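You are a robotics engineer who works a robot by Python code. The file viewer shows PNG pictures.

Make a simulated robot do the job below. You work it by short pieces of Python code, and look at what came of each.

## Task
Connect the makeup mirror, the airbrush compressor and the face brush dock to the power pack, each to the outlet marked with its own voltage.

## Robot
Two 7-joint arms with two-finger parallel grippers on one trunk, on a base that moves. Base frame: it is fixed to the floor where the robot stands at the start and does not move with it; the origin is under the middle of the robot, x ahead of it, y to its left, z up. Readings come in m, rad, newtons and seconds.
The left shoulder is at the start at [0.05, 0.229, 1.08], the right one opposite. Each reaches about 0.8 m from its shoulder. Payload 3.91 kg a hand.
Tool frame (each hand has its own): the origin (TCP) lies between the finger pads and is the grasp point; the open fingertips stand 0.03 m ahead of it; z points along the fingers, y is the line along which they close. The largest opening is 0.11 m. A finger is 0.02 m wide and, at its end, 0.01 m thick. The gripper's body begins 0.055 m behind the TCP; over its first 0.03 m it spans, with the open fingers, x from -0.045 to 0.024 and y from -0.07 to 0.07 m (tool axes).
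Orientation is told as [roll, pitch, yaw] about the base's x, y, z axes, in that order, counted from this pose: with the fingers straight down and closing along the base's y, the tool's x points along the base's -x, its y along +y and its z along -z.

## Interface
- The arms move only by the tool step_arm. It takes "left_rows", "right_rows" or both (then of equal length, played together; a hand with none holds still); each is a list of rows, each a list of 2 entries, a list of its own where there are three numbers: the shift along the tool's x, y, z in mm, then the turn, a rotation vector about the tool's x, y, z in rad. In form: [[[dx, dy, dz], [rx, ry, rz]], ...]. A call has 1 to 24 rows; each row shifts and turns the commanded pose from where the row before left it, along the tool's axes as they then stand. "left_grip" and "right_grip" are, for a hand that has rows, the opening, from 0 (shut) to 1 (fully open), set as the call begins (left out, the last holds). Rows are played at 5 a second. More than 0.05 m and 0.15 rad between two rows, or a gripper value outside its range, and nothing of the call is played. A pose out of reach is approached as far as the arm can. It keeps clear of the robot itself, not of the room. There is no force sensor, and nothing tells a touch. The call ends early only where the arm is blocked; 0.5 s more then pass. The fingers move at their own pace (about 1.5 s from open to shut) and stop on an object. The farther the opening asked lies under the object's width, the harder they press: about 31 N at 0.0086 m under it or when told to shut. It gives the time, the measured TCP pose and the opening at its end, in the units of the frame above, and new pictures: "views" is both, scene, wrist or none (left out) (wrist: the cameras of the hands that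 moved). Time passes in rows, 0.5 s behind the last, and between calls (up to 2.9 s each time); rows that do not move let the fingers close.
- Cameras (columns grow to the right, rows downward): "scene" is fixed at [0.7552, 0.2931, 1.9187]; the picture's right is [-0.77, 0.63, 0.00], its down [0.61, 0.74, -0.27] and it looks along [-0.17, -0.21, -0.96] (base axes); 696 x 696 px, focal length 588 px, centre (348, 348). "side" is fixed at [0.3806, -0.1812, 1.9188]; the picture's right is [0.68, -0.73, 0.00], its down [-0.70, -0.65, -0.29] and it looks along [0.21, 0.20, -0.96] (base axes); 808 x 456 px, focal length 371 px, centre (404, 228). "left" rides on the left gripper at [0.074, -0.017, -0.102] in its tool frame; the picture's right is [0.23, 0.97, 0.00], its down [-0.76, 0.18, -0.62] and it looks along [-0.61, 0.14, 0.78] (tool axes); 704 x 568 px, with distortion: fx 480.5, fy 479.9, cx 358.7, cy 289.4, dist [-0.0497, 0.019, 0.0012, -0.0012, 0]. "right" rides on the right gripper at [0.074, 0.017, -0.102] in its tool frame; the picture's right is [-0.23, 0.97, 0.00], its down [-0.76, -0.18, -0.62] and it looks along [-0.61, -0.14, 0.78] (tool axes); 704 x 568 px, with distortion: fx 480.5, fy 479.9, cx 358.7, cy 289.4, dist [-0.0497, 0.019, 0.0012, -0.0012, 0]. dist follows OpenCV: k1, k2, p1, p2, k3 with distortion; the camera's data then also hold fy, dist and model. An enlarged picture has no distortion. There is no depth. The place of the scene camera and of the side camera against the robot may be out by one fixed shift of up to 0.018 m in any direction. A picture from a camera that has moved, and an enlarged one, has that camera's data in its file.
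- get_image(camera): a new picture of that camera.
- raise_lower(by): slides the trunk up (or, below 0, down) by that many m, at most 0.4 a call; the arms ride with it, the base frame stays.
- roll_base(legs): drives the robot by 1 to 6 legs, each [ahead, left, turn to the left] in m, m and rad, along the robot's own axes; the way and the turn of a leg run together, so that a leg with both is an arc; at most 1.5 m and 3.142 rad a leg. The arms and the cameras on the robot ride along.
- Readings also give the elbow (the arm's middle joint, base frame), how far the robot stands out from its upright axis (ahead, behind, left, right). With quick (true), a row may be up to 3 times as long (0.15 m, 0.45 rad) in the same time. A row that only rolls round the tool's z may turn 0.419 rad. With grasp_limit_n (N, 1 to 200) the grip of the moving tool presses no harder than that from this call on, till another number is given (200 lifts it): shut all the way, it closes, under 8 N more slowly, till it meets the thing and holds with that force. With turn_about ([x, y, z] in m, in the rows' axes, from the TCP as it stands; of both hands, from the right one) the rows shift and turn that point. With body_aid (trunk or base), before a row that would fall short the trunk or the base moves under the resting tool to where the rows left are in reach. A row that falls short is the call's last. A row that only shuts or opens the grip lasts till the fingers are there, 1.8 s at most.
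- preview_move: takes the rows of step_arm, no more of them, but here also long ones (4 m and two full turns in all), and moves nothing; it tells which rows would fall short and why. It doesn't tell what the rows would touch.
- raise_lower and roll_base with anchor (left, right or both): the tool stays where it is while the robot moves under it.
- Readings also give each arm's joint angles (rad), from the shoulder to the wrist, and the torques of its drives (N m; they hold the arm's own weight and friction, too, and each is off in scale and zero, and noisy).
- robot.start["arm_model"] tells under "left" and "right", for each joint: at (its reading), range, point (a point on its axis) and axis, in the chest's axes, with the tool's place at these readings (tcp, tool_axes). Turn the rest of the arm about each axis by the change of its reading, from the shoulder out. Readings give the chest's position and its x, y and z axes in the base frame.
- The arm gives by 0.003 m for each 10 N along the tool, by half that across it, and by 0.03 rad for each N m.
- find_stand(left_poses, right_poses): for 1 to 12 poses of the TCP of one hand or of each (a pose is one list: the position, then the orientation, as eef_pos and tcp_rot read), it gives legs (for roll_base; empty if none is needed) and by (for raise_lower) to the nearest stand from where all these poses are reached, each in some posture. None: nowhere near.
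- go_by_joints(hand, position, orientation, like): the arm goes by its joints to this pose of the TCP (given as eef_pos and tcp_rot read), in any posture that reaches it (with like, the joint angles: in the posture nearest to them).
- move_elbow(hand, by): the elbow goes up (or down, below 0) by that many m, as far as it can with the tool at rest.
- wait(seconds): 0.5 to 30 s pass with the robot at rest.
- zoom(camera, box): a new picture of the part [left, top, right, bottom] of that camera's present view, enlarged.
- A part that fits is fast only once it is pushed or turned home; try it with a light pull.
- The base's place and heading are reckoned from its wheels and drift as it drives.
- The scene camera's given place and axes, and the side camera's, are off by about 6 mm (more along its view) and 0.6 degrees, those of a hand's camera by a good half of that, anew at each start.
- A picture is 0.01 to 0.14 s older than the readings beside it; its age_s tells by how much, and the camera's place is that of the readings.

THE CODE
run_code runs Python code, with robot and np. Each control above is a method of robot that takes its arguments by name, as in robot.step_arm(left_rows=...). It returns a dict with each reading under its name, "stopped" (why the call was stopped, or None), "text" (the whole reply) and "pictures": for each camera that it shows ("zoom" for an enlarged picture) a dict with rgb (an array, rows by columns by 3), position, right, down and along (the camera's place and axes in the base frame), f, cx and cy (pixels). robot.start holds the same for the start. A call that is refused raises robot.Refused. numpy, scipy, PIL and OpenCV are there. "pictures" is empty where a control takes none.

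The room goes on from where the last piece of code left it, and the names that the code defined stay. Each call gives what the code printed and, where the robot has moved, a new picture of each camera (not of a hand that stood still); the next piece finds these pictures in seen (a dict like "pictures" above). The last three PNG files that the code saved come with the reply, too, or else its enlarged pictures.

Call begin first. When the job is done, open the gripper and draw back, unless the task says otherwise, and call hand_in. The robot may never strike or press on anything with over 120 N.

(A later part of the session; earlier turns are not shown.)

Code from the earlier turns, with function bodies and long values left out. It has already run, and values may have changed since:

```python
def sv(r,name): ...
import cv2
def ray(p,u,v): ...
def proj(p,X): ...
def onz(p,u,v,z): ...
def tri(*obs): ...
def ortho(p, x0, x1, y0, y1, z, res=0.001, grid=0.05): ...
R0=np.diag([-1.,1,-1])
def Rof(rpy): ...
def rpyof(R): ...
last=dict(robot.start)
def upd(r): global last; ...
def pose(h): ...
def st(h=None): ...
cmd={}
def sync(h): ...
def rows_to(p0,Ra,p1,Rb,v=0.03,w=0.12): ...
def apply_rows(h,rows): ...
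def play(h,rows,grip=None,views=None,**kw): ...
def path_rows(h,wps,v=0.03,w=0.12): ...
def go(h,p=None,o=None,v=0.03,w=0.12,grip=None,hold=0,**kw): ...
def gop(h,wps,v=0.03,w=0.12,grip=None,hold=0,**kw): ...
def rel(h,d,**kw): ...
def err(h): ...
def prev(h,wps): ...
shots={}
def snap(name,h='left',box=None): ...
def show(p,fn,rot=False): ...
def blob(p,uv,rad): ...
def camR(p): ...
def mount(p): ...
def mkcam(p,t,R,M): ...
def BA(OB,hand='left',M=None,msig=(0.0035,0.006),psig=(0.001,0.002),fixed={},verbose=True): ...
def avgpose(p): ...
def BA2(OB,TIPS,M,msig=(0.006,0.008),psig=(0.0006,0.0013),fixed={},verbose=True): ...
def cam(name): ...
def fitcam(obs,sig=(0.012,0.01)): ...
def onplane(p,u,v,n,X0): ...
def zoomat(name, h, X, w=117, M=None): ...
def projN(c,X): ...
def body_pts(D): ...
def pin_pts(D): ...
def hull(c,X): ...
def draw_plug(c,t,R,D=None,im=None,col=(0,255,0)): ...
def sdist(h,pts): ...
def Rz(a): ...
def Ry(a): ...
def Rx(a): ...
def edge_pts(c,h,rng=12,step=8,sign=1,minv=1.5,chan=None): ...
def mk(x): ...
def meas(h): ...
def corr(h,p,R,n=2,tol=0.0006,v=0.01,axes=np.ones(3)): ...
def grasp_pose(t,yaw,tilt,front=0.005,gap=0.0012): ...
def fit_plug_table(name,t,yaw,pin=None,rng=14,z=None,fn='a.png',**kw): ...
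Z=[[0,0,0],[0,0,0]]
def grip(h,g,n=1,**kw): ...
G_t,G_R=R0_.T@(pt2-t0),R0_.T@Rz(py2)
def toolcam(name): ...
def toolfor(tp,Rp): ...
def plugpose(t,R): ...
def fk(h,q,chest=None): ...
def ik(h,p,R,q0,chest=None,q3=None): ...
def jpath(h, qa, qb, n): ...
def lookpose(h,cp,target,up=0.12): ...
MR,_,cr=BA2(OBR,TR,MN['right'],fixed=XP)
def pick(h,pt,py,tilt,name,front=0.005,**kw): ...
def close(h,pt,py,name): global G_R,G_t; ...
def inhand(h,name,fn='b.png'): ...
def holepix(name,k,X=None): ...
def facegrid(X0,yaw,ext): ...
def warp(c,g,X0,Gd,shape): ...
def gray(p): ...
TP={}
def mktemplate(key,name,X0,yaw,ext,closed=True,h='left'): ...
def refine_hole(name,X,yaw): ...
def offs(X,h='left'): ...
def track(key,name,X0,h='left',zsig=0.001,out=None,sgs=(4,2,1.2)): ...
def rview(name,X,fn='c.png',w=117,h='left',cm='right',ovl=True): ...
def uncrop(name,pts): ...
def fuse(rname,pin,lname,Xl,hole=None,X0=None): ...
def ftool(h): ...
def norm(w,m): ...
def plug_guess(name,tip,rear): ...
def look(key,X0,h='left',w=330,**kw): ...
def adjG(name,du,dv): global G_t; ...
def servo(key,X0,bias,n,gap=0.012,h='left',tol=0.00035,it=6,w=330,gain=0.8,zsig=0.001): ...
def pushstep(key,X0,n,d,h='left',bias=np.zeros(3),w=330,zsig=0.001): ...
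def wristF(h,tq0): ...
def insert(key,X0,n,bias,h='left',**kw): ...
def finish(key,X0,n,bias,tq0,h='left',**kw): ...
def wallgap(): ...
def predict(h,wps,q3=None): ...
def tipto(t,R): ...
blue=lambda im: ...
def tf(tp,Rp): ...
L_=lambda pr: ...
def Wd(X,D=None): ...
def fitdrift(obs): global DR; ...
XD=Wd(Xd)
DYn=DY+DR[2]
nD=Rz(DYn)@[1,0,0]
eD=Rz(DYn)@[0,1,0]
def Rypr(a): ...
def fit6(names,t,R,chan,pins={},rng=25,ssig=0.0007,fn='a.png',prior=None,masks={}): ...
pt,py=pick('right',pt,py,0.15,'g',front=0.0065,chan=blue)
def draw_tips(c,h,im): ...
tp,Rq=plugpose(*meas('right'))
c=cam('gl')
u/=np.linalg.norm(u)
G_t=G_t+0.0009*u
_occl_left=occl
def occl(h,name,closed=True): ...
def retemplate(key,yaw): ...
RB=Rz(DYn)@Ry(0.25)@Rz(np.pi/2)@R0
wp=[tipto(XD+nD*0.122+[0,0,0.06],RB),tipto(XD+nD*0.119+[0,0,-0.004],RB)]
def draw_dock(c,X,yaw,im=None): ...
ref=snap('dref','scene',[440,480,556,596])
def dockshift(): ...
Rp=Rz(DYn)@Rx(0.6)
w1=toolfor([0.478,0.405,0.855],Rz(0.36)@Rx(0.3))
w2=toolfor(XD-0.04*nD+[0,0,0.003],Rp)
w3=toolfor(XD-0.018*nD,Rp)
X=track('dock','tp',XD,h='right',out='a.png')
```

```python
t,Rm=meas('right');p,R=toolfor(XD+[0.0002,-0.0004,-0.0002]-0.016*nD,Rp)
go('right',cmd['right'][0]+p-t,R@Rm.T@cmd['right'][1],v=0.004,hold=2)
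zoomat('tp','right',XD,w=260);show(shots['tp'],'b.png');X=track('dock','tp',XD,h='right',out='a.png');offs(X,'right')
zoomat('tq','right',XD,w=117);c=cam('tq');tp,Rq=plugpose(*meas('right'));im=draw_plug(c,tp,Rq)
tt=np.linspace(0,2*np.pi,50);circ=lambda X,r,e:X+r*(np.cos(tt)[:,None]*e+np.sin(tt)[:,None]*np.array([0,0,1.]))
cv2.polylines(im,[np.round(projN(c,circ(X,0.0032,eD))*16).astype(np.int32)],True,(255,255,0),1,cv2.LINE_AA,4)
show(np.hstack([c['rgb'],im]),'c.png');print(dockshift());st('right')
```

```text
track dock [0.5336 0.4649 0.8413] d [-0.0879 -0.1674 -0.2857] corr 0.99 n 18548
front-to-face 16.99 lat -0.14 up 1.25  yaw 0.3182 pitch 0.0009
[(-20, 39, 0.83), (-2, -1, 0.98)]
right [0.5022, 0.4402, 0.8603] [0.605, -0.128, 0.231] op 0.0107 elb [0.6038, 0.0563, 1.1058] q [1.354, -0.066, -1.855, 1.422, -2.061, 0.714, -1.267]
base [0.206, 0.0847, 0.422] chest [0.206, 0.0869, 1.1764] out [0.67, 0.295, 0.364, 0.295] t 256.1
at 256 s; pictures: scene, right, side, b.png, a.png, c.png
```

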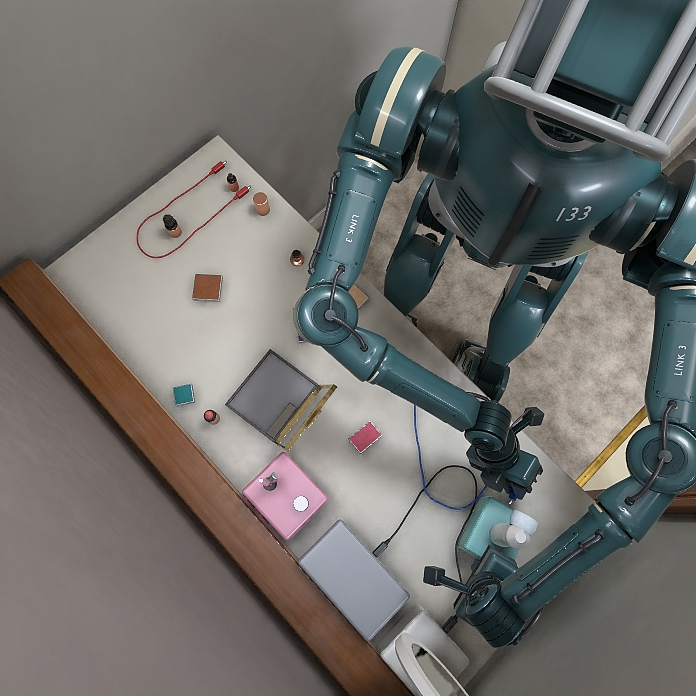

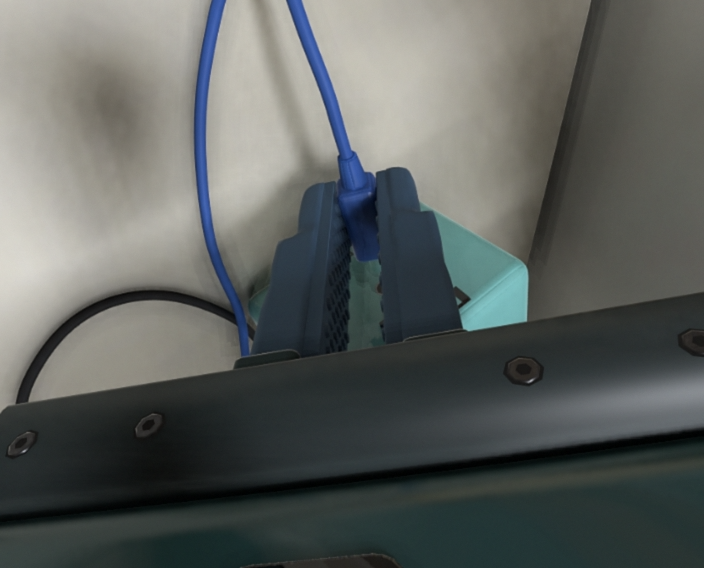

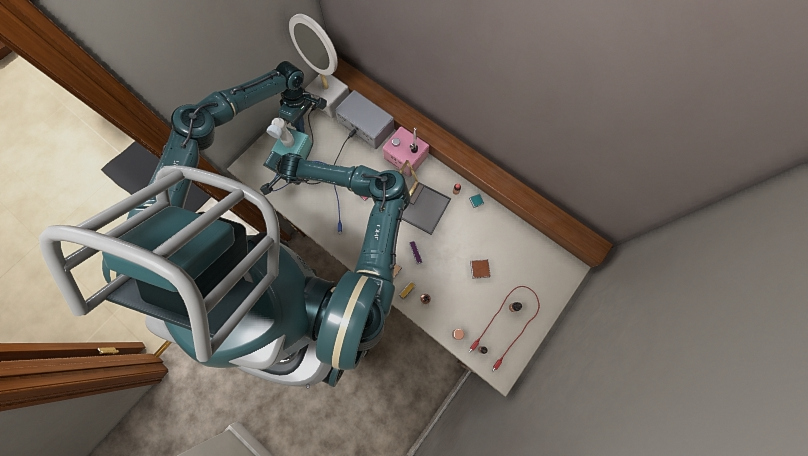

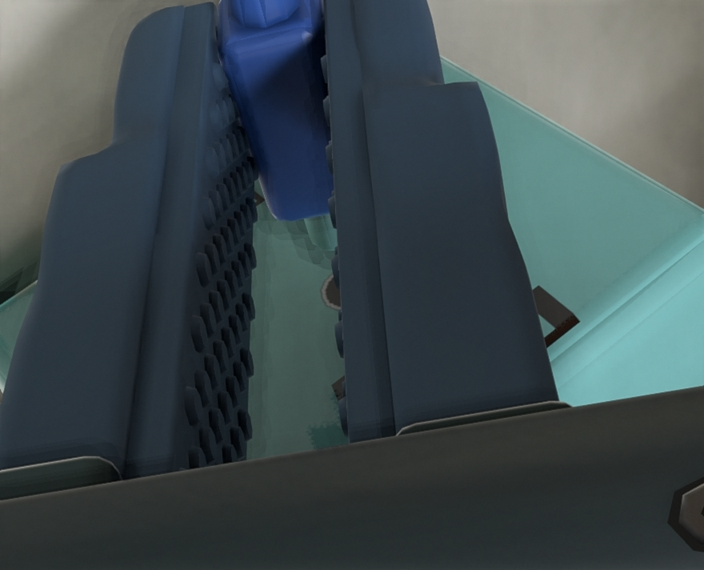

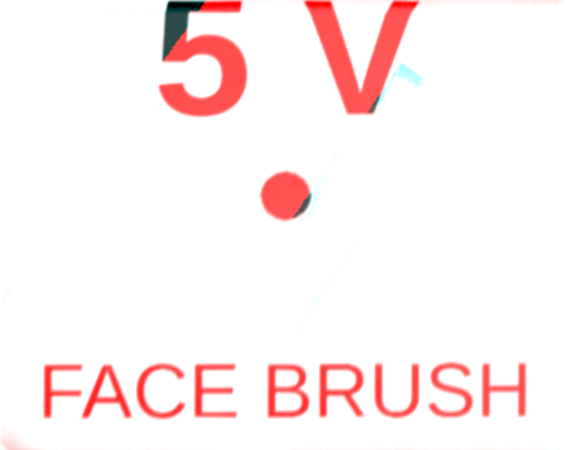

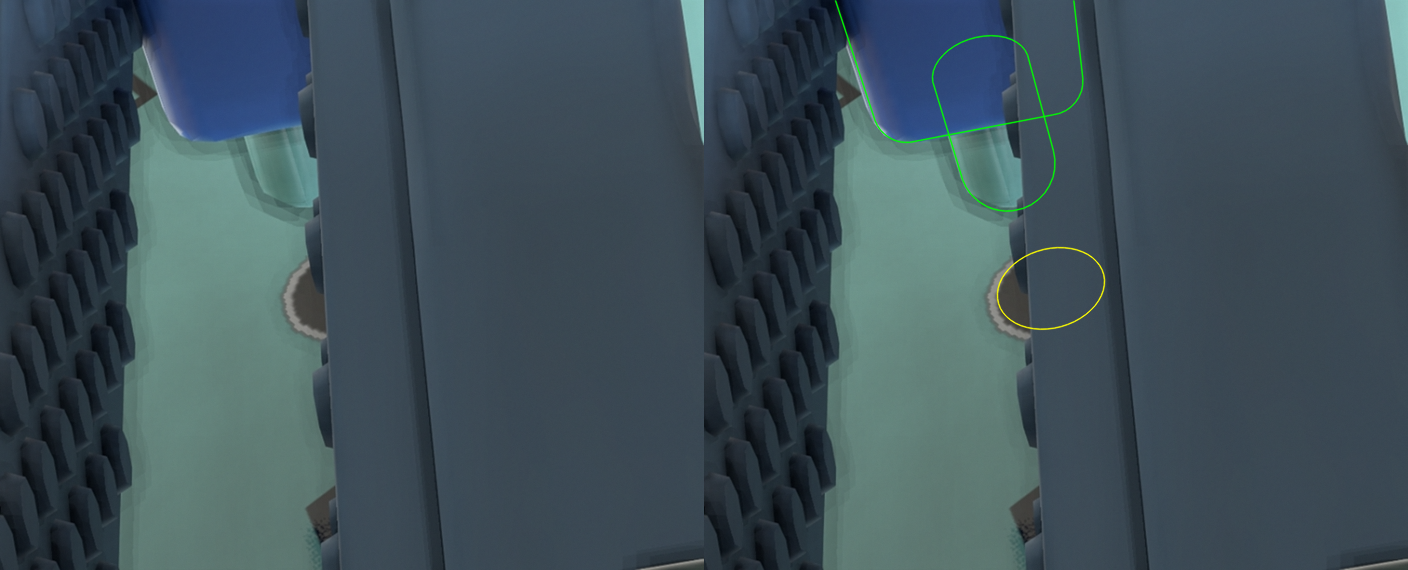

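```python
def servo(key,X0,bias,n,gap=0.012,h='left',tol=0.00035,it=6,w=330,gain=0.8,zsig=0.001):
    for i in range(it):
        zoomat('tp',h,X0,w=w);X=track(key,'tp',X0,h=h,sgs=(3,1.2),zsig=zsig);s,e=offs(X+bias,h)
        if np.linalg.norm(e)<tol and abs(s-gap)<0.001: break
        if i<it-1: rel(h,e*gain+n*np.clip(s-gap,-0.004,0.004)*0.8,v=0.002,hold=2)
    return X,s,e
def pushstep(key,X0,n,d,h='left',bias=np.zeros(3),w=330,zsig=0.001):
    rel(h,n*d,v=0.001,hold=2)
    zoomat('tp',h,X0,w=w);X=track(key,'tp',X0,h=h,zsig=zsig,sgs=(3,1.2));s,e=offs(X+bias,h)
    print('   torques',last[h+'_joint torques'],'lag %.1f'%(err(h)[0]@n));return s,X
def hview(h,X,e,fn='c.png'):
    zoomat('tq',h,X,w=117);c=cam('tq');tp,Rq=plugpose(*meas(h));im=draw_plug(c,tp,Rq)
    cv2.polylines(im,[np.round(projN(c,circ(X,0.0032,e))*16).astype(np.int32)],True,(255,255,0),1,cv2.LINE_AA,4)
    show(np.hstack([c['rgb'],im]),fn)
X0=XD+[0,-0.0003,-0.0002]
X,s,e=servo('dock',X0,np.zeros(3),nD,h='right',w=260,zsig=0.0005)
hview('right',X,eD,'a.png');tq0=np.array(last['right_joint torques']);tl0=np.array(last['left_joint torques'])
s,X=pushstep('dock',X0,nD,0.005,'right',w=260,zsig=0.0005);print(wristF('right',tq0),wristF('left',tl0),dockshift())
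hview('right',X,eD);show(shots['dnow'],'b.png')
```

```text
track dock [0.5336 0.4649 0.8413] d [-0.1224  0.1031 -0.0555] corr 0.99 n 18558
front-to-face 16.95 lat -0.16 up 1.28  yaw 0.3182 pitch 0.0009
track dock [0.5345 0.464  0.8416] d [ 0.755  -0.8261  0.2255] corr 0.95 n 18478
front-to-face 14.27 lat -0.11 up 0.55  yaw 0.3170 pitch 0.0022
track dock [0.534  0.464  0.8417] d [ 0.2921 -0.7535  0.3147] corr 0.92 n 20054
front-to-face 11.67 lat 0.89 up 0.71  yaw 0.3178 pitch 0.0026
track dock [0.5338 0.4656 0.8422] d [0.1184 0.8609 0.8238] corr 0.91 n 18018
front-to-face 12.94 lat 0.14 up -0.86  yaw 0.3179 pitch 0.0020
track dock [0.5344 0.4656 0.8422] d [0.7074 0.7975 0.8358] corr 0.91 n 17685
front-to-face 12.70 lat -0.18 up -1.27  yaw 0.3177 pitch 0.0025
track dock [0.5338 0.4662 0.8425] d [0.0748 1.3743 1.139 ] corr 0.92 n 18210
front-to-face 12.14 lat -0.58 up 1.08  yaw 0.3180 pitch 0.0026
track dock [0.5342 0.4648 0.8418] d [0.4651 0.0465 0.4445] corr 0.92 n 19801
front-to-face 7.27 lat -0.35 up -0.01  yaw 0.3187 pitch 0.0005
   torques [12.57, 0.4, 5.33, -0.44, -0.67, -0.4, 0.06] lag -1.4
3.2176389047649985 0.2062129195590246 [(-20, 40, 0.74), (-2, -2, 0.97)]
at 261 s; pictures: scene, right, side, a.png, c.png, b.png
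```

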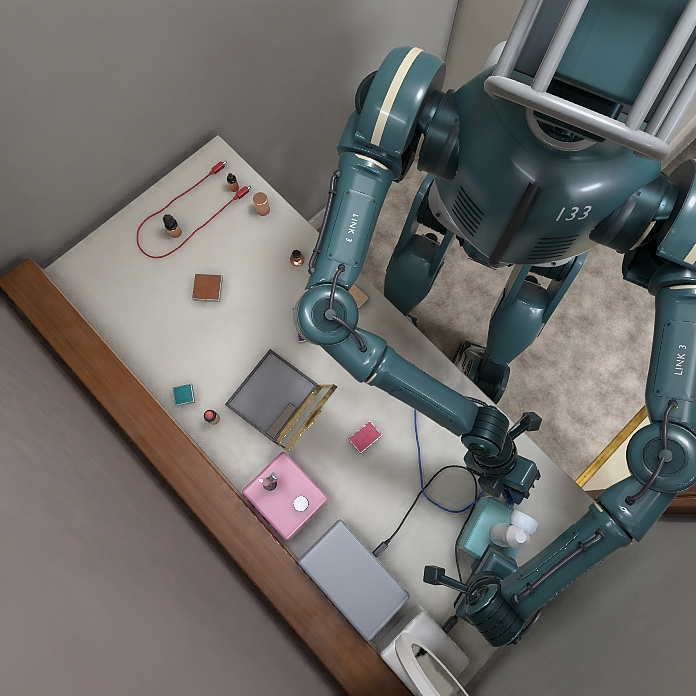

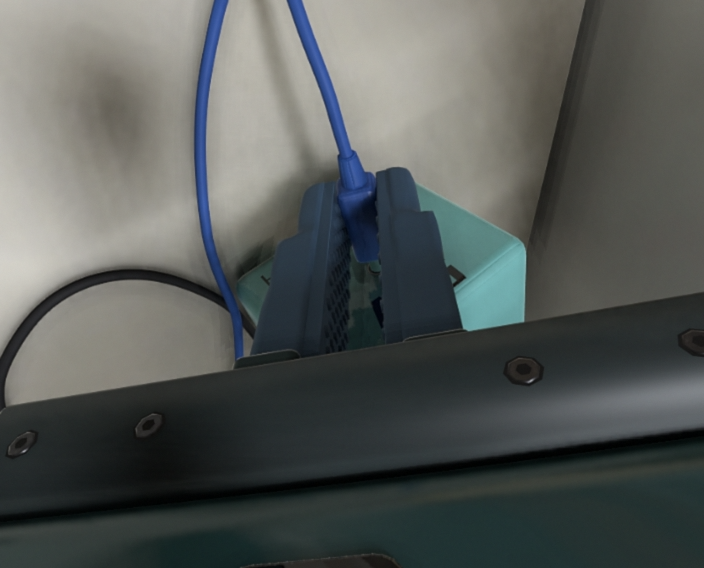

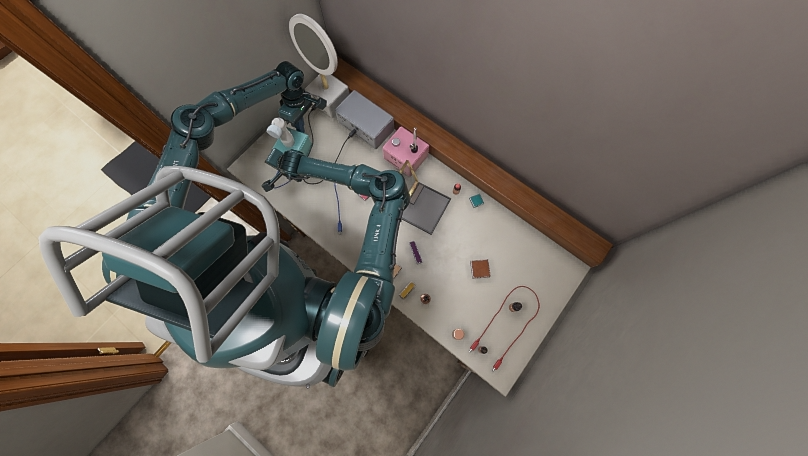

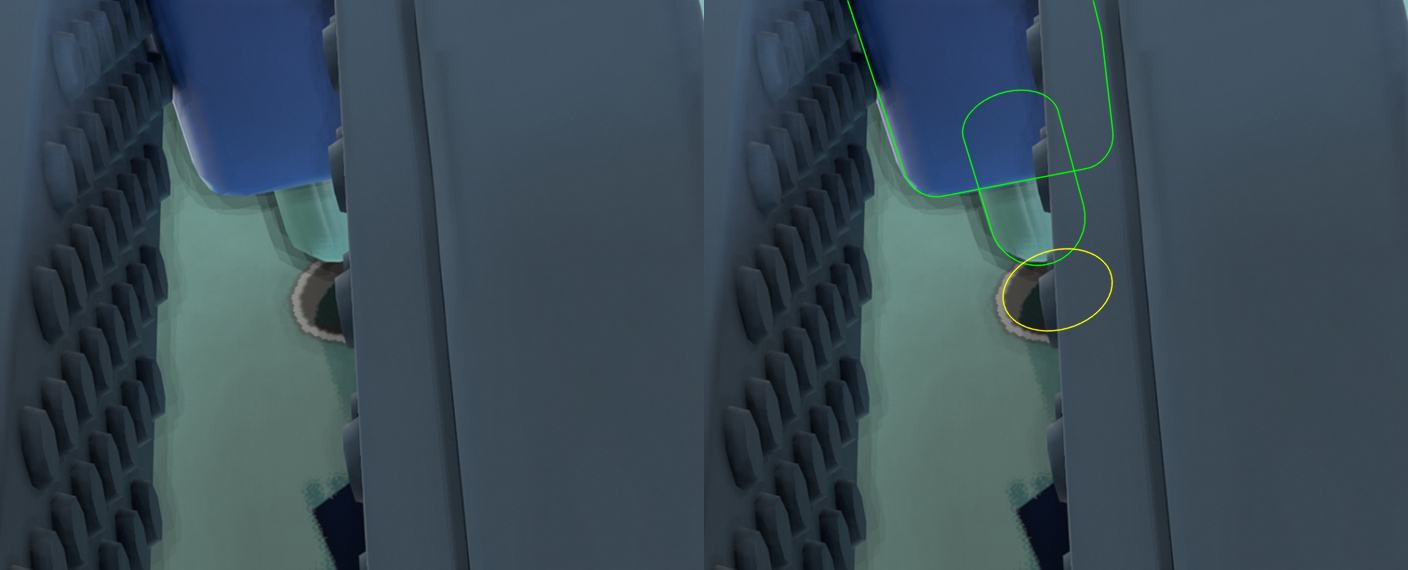

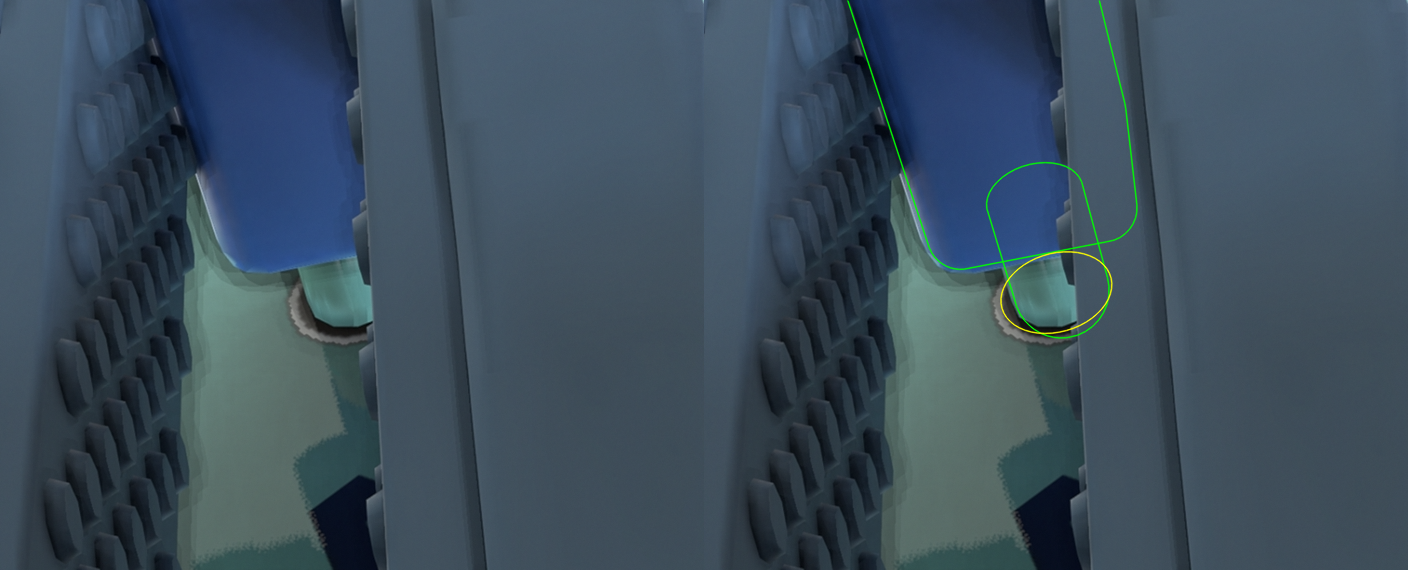

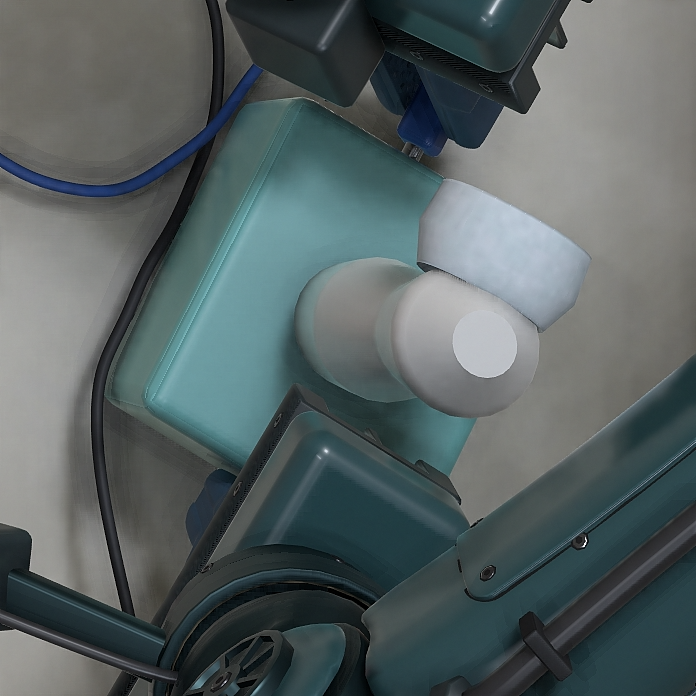

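```python
def dockshift():
    a=ref['rgb'].astype(np.float32).mean(2);b=snap('dnow','scene',[440,480,556,596])['rgb'].astype(np.float32).mean(2)
    out=[]
    for (x0,y0,x1,y1) in((430,290,545,400),(130,330,230,440)):
        m=cv2.matchTemplate(b[y0-50:y1+50,x0-50:x1+50],a[y0:y1,x0:x1],cv2.TM_CCOEFF_NORMED);_,mx,_,loc=cv2.minMaxLoc(m);out.append((loc[0]-50,loc[1]-50,round(mx,2)))
    return out
Xc=X.copy()
for d in(0.004,0.003,0.003):
    s,X=pushstep('dock',Xc,nD,d,'right',w=260,zsig=0.0005);Xc=X0+nD*max(0,(X-X0)@nD)
    print('   F right %.1f left %.1f'%(wristF('right',tq0),wristF('left',tl0)),dockshift())
    if s<0.001 or wristF('right',tq0)>15: break
hview('right',X,eD);show(shots['dnow'],'b.png')
```

```text
track dock [0.5342 0.4639 0.8412] d [ 0.0773 -0.9432 -0.6707] corr 0.89 n 20277
front-to-face 5.54 lat -0.33 up -0.02  yaw 0.3223 pitch -0.0003
   torques [12.89, 1.23, 5.49, -2.28, -0.95, -0.32, 0.0] lag -3.0
   F right 5.3 left 0.2 [(0, 0, 0.99), (0, 0, 0.99)]
track dock [0.5347 0.4658 0.8426] d [0.7489 0.9124 1.2231] corr 0.89 n 20656
front-to-face 4.70 lat -0.26 up -0.06  yaw 0.3223 pitch -0.0045
   torques [13.91, 1.26, 6.17, -2.31, -1.07, -0.43, -0.04] lag -4.5
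   F right 6.1 left 0.1 [(0, 4, 0.98), (-1, 1, 0.98)]
track dock [0.5363 0.4677 0.8407] d [ 1.4358  2.4931 -0.7192] corr 0.86 n 21543
front-to-face 3.00 lat -0.13 up -0.45  yaw 0.3238 pitch -0.0053
   torques [14.1, 1.43, 5.89, -2.43, -1.22, -0.38, 0.05] lag -3.7
   F right 7.2 left 3.8 [(-1, 13, 0.99), (-3, 7, 0.97)]
at 265 s; pictures: scene, right, side, c.png, b.png
```

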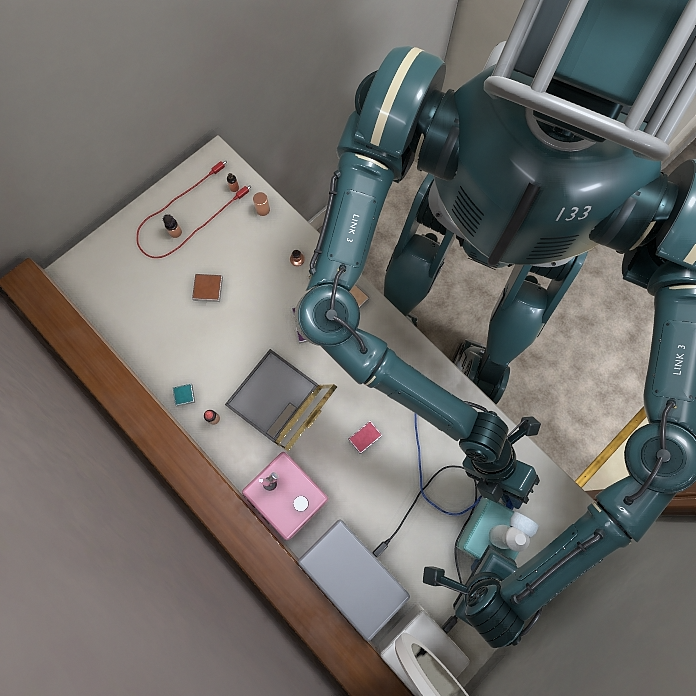

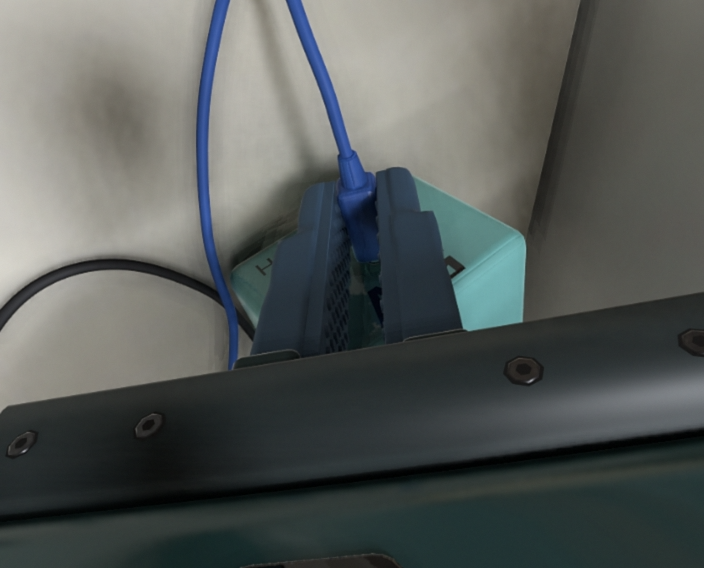

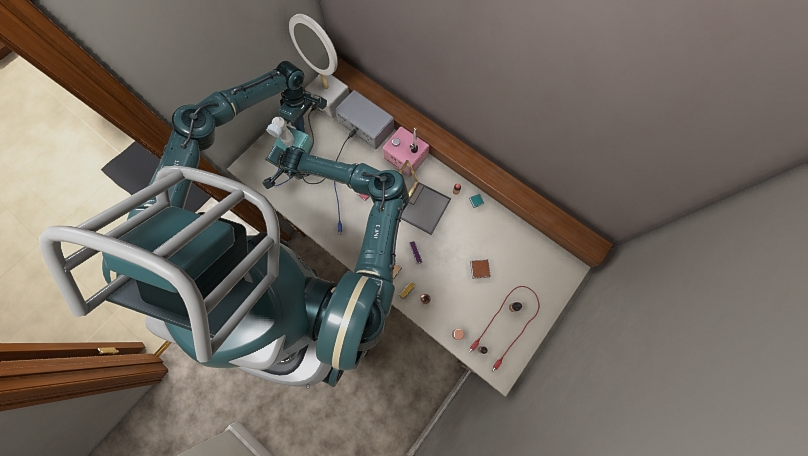

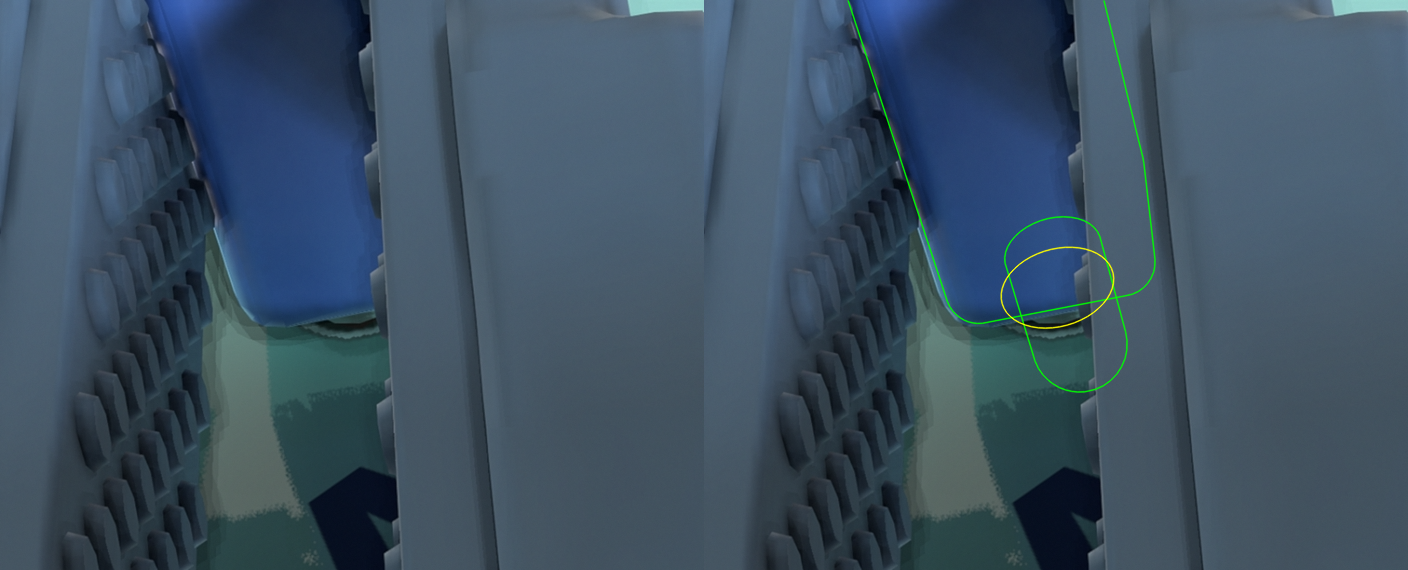

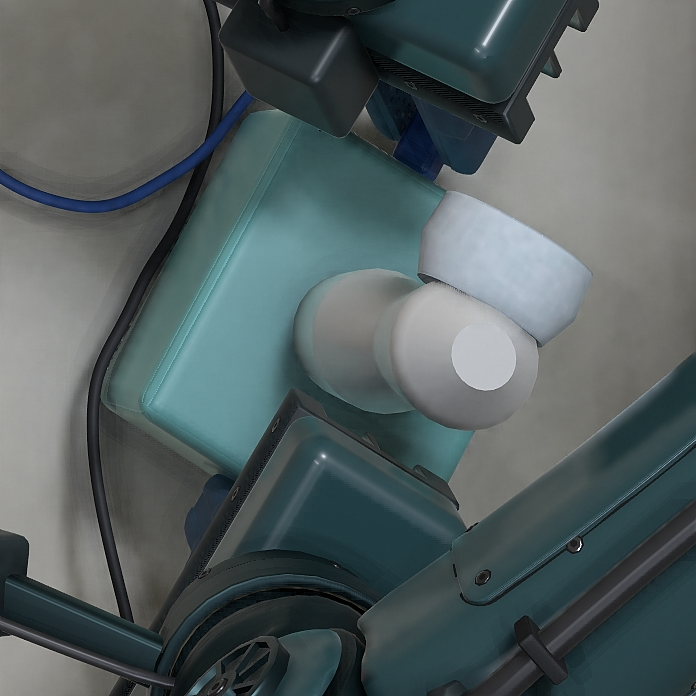

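```python
Xc=X.copy();sp=s
for i in range(4):
    rel('left',-nD*0.001,v=0.001)
    s,X=pushstep('dock',Xc,nD,0.002,'right',w=260,zsig=0.0005);Xc=X.copy();Xc[2]=X0[2]
    print('   F right %.1f left %.1f'%(wristF('right',tq0),wristF('left',tl0)),dockshift())
    if (s<0.0012 and abs(s-sp)<0.0003) or wristF('right',tq0)>15: break
    sp=s
hview('right',X,eD);show(shots['dnow'],'b.png')
```

```text
track dock [0.5365 0.4684 0.8415] d [0.2181 0.7132 0.8027] corr 0.86 n 21417
front-to-face 1.92 lat 0.11 up -0.96  yaw 0.3266 pitch -0.0065
   torques [13.96, 2.99, 5.5, -2.11, -1.17, -0.14, 0.04] lag -3.7
   F right 7.0 left 4.0 [(-1, 13, 0.99), (-3, 7, 0.97)]
track dock [0.537  0.4683 0.8409] d [ 0.4965 -0.0521 -0.5187] corr 0.85 n 21954
front-to-face 1.26 lat 0.17 up -0.92  yaw 0.3267 pitch -0.0069
   torques [14.16, 3.09, 5.58, -3.15, -1.27, -0.09, 0.0] lag -5.6
   F right 7.8 left 8.0 [(-1, 13, 0.98), (-3, 7, 0.97)]
track dock [0.5359 0.4686 0.8407] d [-1.0727  0.2545 -0.7365] corr 0.86 n 21723
front-to-face 0.98 lat 0.07 up -0.88  yaw 0.3304 pitch -0.0102
   torques [15.28, 4.94, 5.74, -5.04, -1.8, 0.05, 0.0] lag -7.3
   F right 11.7 left 10.0 [(-1, 13, 0.98), (-2, 7, 0.98)]
at 269 s; pictures: scene, side, c.png, b.png
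```

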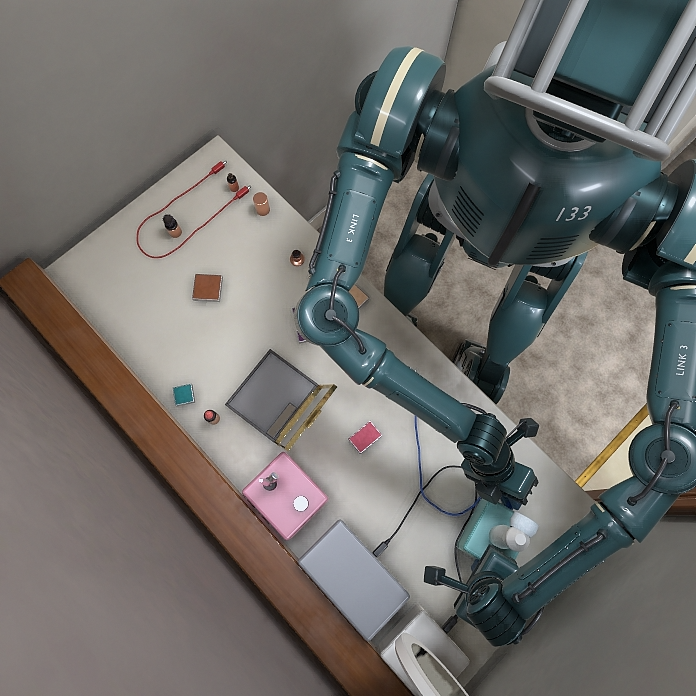

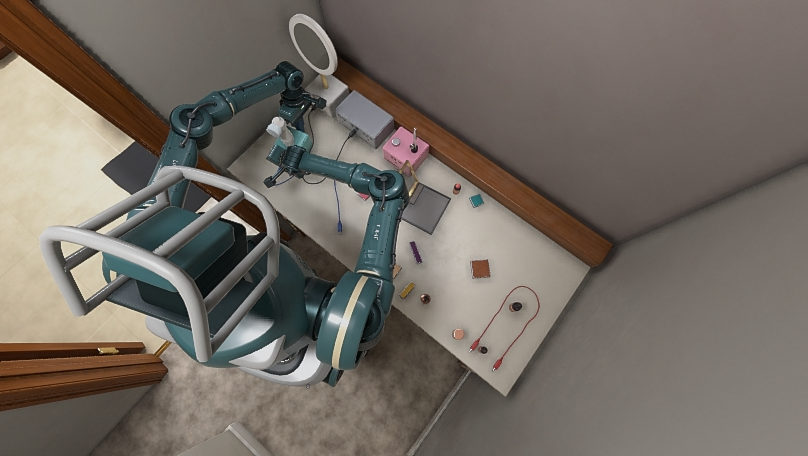

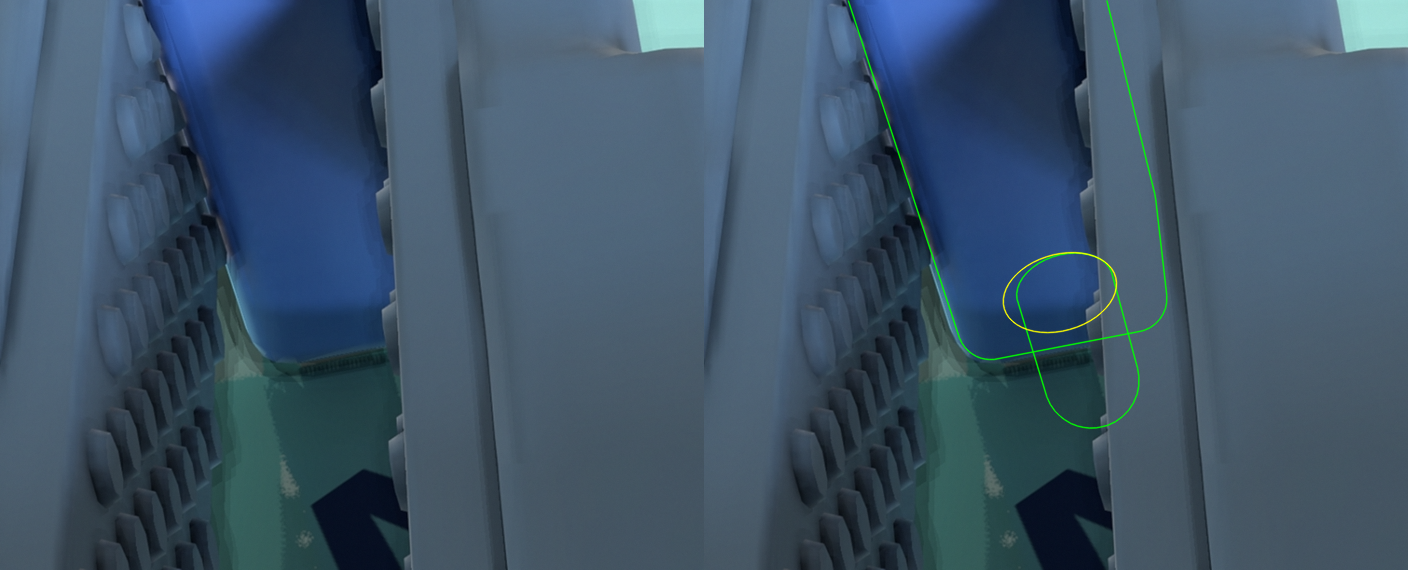

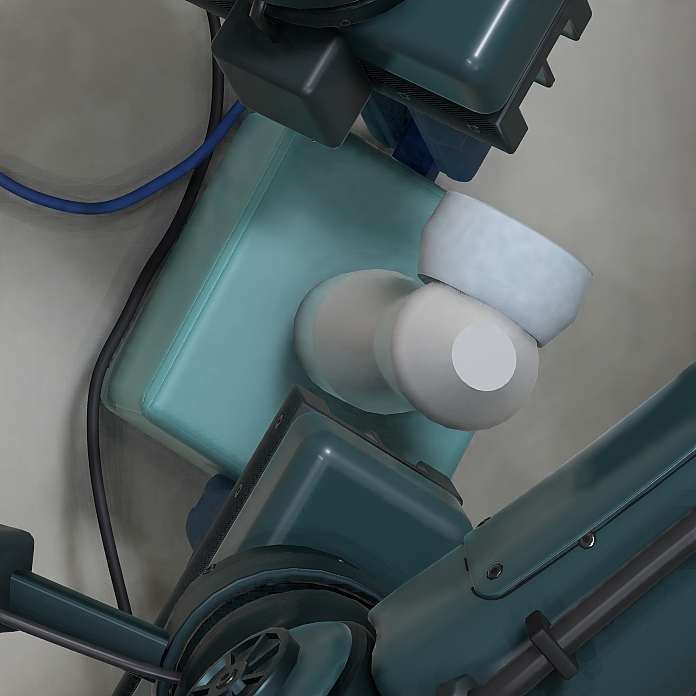

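```python
def about(h,P,Rr,**kw):
    p,R=cmd[h];go(h,P+Rr@(p-P),Rr@R,**kw)
snap('e0','right',[320,220,437,314])
about('right',X,Rz(-0.03),w=0.01,hold=2)
rel('left',-nD*0.001,v=0.001)
s,X=pushstep('dock',Xc,nD,0.0015,'right',w=260,zsig=0.0005)
print('   F right %.1f left %.1f'%(wristF('right',tq0),wristF('left',tl0)),dockshift())
snap('e1','right',[320,220,437,314]);show(np.hstack([shots['e0']['rgb'],shots['e1']['rgb']]),'a.png');show(shots['dnow'],'b.png')
```

```text
DEVIATION [-0.0087 -0.0011  0.0005] [-0.0006  0.0085  0.0164] time_s: 270.9
left_eef_pos: [0.6458, 0.5033, 0.87]
left_tcp_rot: [0.229, -0.002, 1.885]
left_opening: 0.0
left_joint angles: [1.51, 0.283, -1.998, 0.768, 1.934, -1.442, 1.89]
left_joint torques: [20.02, 0.05, 2.2, 0.17, 0.77, -2.58, 0.31]
left_elbow: [0.4007, 0.5036, 1.1511]
right_eef_pos: [0.5204, 0.448, 0.8626]
right_tcp_rot: [0.605, -0.115, 0.217]
right_opening: 0.0107
right_joint angles: [1.354, -0.079, -1.841, 1.344, -1.976, 0.696, -1.356]
right_joint torques: [15.11, 5.33, 5.36, -5.56, -1.92, 0.07, 0.07]
right_elbow: [0.5997, 0.061, 1.1065]
right joints allow a turn about the tool's z of: [5.061, -1.745]
trunk travel left (down, up): [-0.398, 0.105]
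robot x, y, heading: [0.206, 0.0846, 0.422]
stands out: [0.668, 0.295, 0.369, 0.295]
chest position: [0.2055, 0.0868, 1.1771]
chest axes: [[0.9113, 0.4116, 0.0003], [-0.4116, 0.9113, 0.0004], [-0.0001, -0.0005, 1.0]]
Traceback (most recent call last):
  File "code79", line 9, in pushstep
    rel(h,n*d,v=0.001,hold=2)
    ~~~^^^^^^^^^^^^^^^^^^^^^^
  File "code6", line 46, in rel
    def rel(h,d,**kw): return go(h,cmd[h][0]+np.array(d),None,**kw)
                              ~~^^^^^^^^^^^^^^^^^^^^^^^^^^^^^^^^^^^
  File "code6", line 43, in go
    return play(h,rows,grip,**kw)
  File "code6", line 32, in play
    print('DEVIATION',e,er,r['text']); raise RuntimeError('deviation')
                                       ^^^^^^^^^^^^^^^^^^^^^^^^^^^^^^^
RuntimeError: deviation
at 271 s; pictures: scene, side, 645_zoom.png
```

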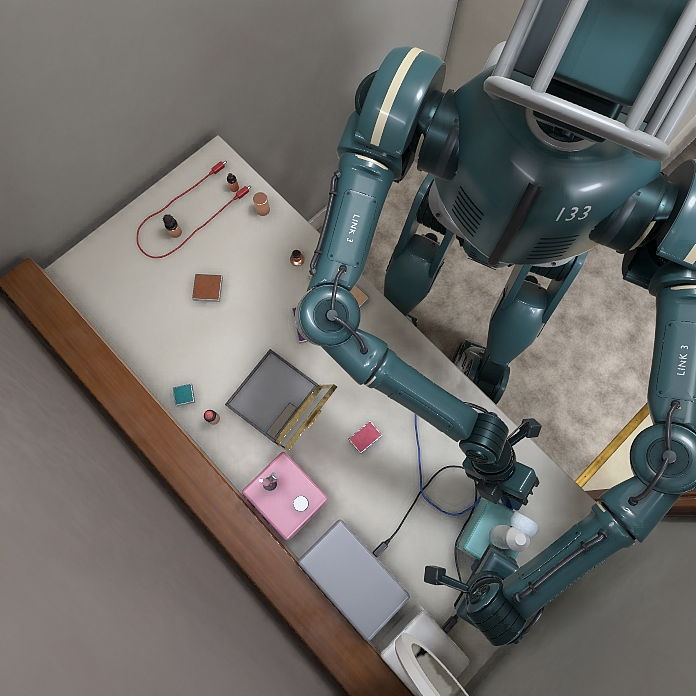

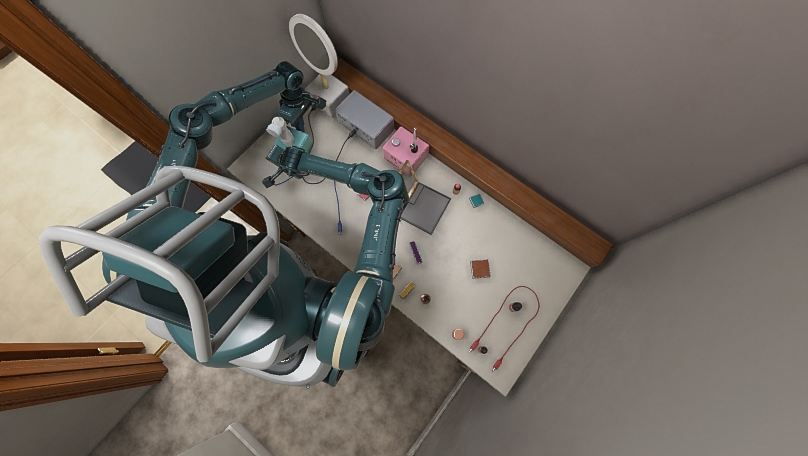

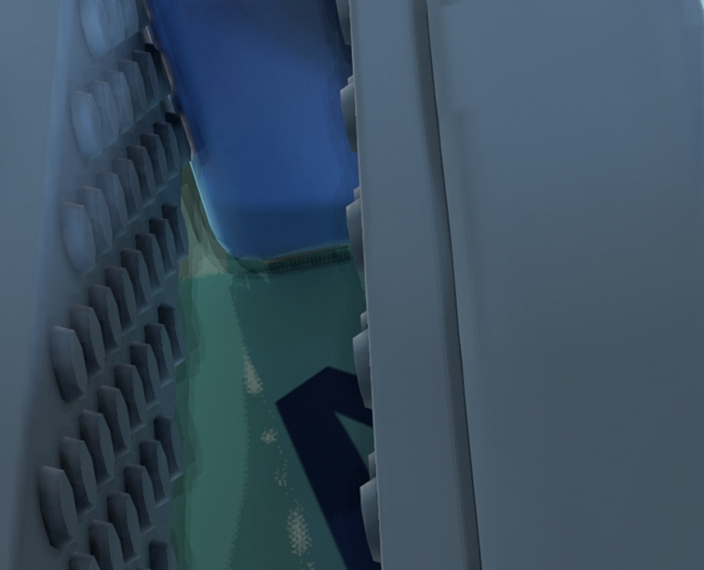

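```python
print('F right %.1f left %.1f'%(wristF('right',tq0),wristF('left',tl0)),dockshift())
zoomat('tp','right',Xc,w=260);X=track('dock','tp',Xc,h='right',zsig=0.0005,sgs=(3,1.2));offs(X,'right')
snap('e1','right',[320,220,437,314])
def both(dl,dr,n=3):
    rl=rows_to(*cmd['left'],cmd['left'][0]+dl,cmd['left'][1],v=np.linalg.norm(dl)/n*1.0001+1e-9);rr=rows_to(*cmd['right'],cmd['right'][0]+dr,cmd['right'][1],v=np.linalg.norm(dr)/n*1.0001+1e-9)
    m=max(len(rl),len(rr))+2;rl+=[Z]*(m-len(rl));rr+=[Z]*(m-len(rr))
    upd(robot.step_arm(left_rows=rl,right_rows=rr));apply_rows('left',rl);apply_rows('right',rr)
both(nD*0.005,-nD*0.007,5)
print('F right %.1f left %.1f'%(wristF('right',tq0),wristF('left',tl0)),dockshift(),err('right'),last['right_joint torques'],tq0)
zoomat('tp','right',Xc,w=260);X=track('dock','tp',Xc,h='right',zsig=0.0005,sgs=(3,1.2));offs(X,'right')
snap('e2','right',[320,220,437,314]);show(np.hstack([shots[k]['rgb'][150:480,150:420] for k in('e0','e1','e2')]),'a.png')
```

```text
F right 12.4 left 11.8 [(-1, 13, 0.98), (-2, 8, 0.98)]
track dock [0.5364 0.4676 0.8409] d [ 0.4194 -0.9405 -0.4879] corr 0.88 n 21973
front-to-face 0.83 lat -0.00 up -0.73  yaw 0.3040 pitch -0.0103
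F right 3.7 left 3.9 [(-1, 13, 0.98), (-2, 8, 0.98)] (array([-2.9524,  2.0444,  0.2698]), array([ 0.0054, -0.0005,  0.0069])) [11.8, 0.69, 4.45, -1.02, -0.49, 0.22, 0.07] [11.81 -1.4   6.07  1.01 -0.22 -0.48  0.05]
track dock [0.5356 0.4683 0.8409] d [-0.3004 -0.3224 -0.4536] corr 0.87 n 21924
front-to-face 0.77 lat 0.01 up -0.58  yaw 0.2940 pitch 0.0004
at 272 s; pictures: scene, side, a.png
```

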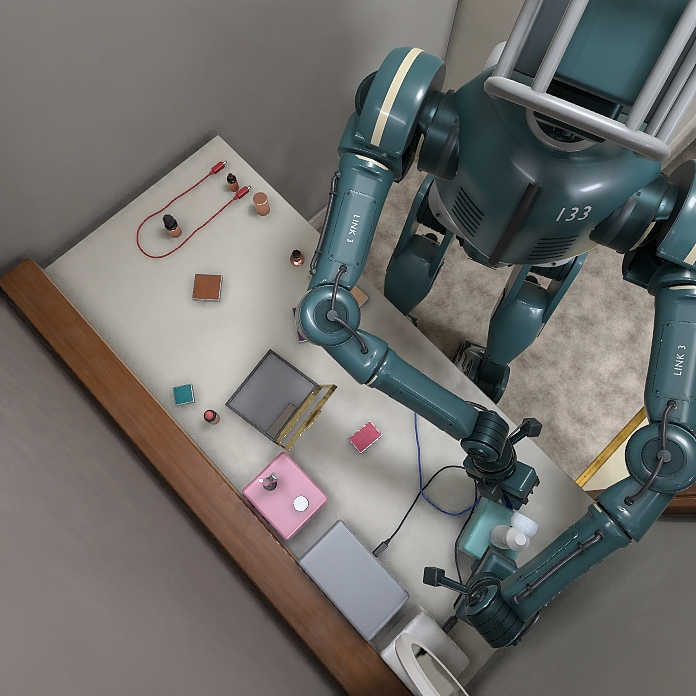

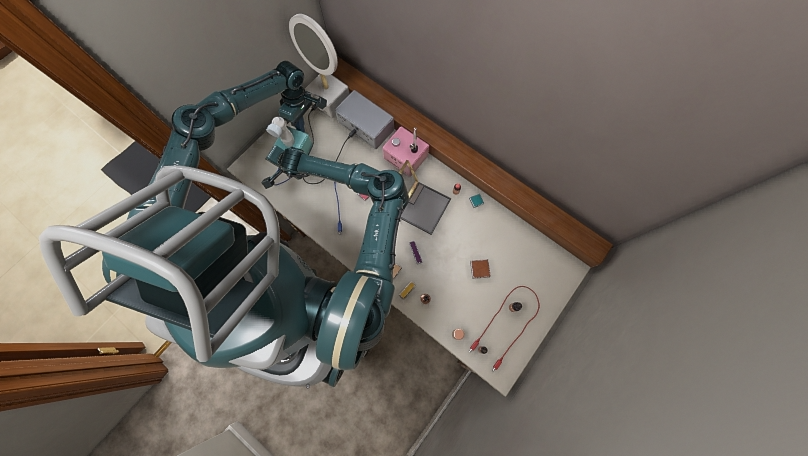

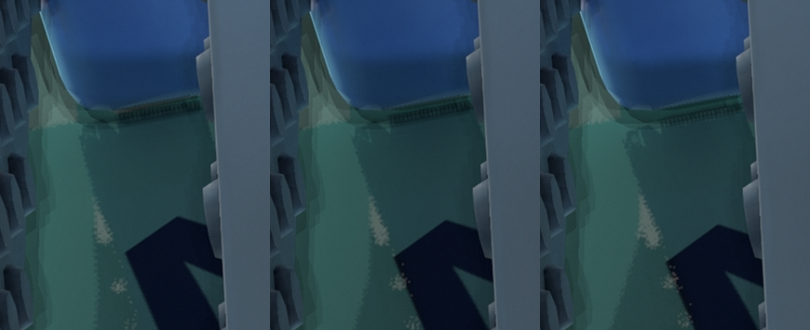

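```python
both(nD*0.008,-nD*0.003+eD*0.0015,4)
print('F right %.1f left %.1f'%(wristF('right',tq0),wristF('left',tl0)),dockshift(),err('right'),last['right_joint torques'])
Xc=X.copy()
s,X=pushstep('dock',Xc,nD,-0.002,'right',w=260,zsig=0.0005);print('F right %.1f'%wristF('right',tq0),dockshift())
s,X=pushstep('dock',Xc,nD,0.002,'right',w=260,zsig=0.0005);print('F right %.1f'%wristF('right',tq0),dockshift())
assert s<0.0012
grip('right',0.25,n=2)
snap('e3','right',[280,150,460,295]);show(shots['e3'],'a.png')
rel('right',-cmd['right'][1][:,2]*0.035,v=0.006,hold=1)
show(zoomat('e4','right',X-0.015*nD,w=160),'b.png',rot=True);print(dockshift());show(shots['dnow'],'c.png')
```

```text
F right 3.4 left 0.4 [(-1, 13, 0.99), (-2, 8, 0.98)] (array([0.0659, 1.6555, 0.1698]), array([ 0.0033, -0.005 ,  0.0046])) [10.49, -0.83, 4.42, 1.56, 0.1, 0.08, 0.15]
track dock [0.5361 0.4679 0.8414] d [ 0.4178 -0.3742  0.4258] corr 0.87 n 22293
front-to-face 0.70 lat -0.17 up -0.26  yaw 0.2887 pitch 0.0116
   torques [9.65, -2.01, 4.01, 2.78, 0.64, 0.03, 0.09] lag 3.3
F right 6.5 [(0, 13, 0.99), (-1, 8, 0.98)]
track dock [0.5367 0.4686 0.8421] d [1.1024 0.3918 1.174 ] corr 0.87 n 22337
front-to-face 0.45 lat -0.28 up -0.08  yaw 0.2886 pitch 0.0060
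   torques [10.95, -0.44, 4.55, 0.98, 0.01, -0.14, 0.09] lag 1.3
F right 2.3 [(0, 13, 0.99), (-1, 8, 0.98)]
[(0, 13, 0.99), (-1, 8, 0.98)]
at 278 s; pictures: scene, right, left, side, a.png, b.png, c.png
```

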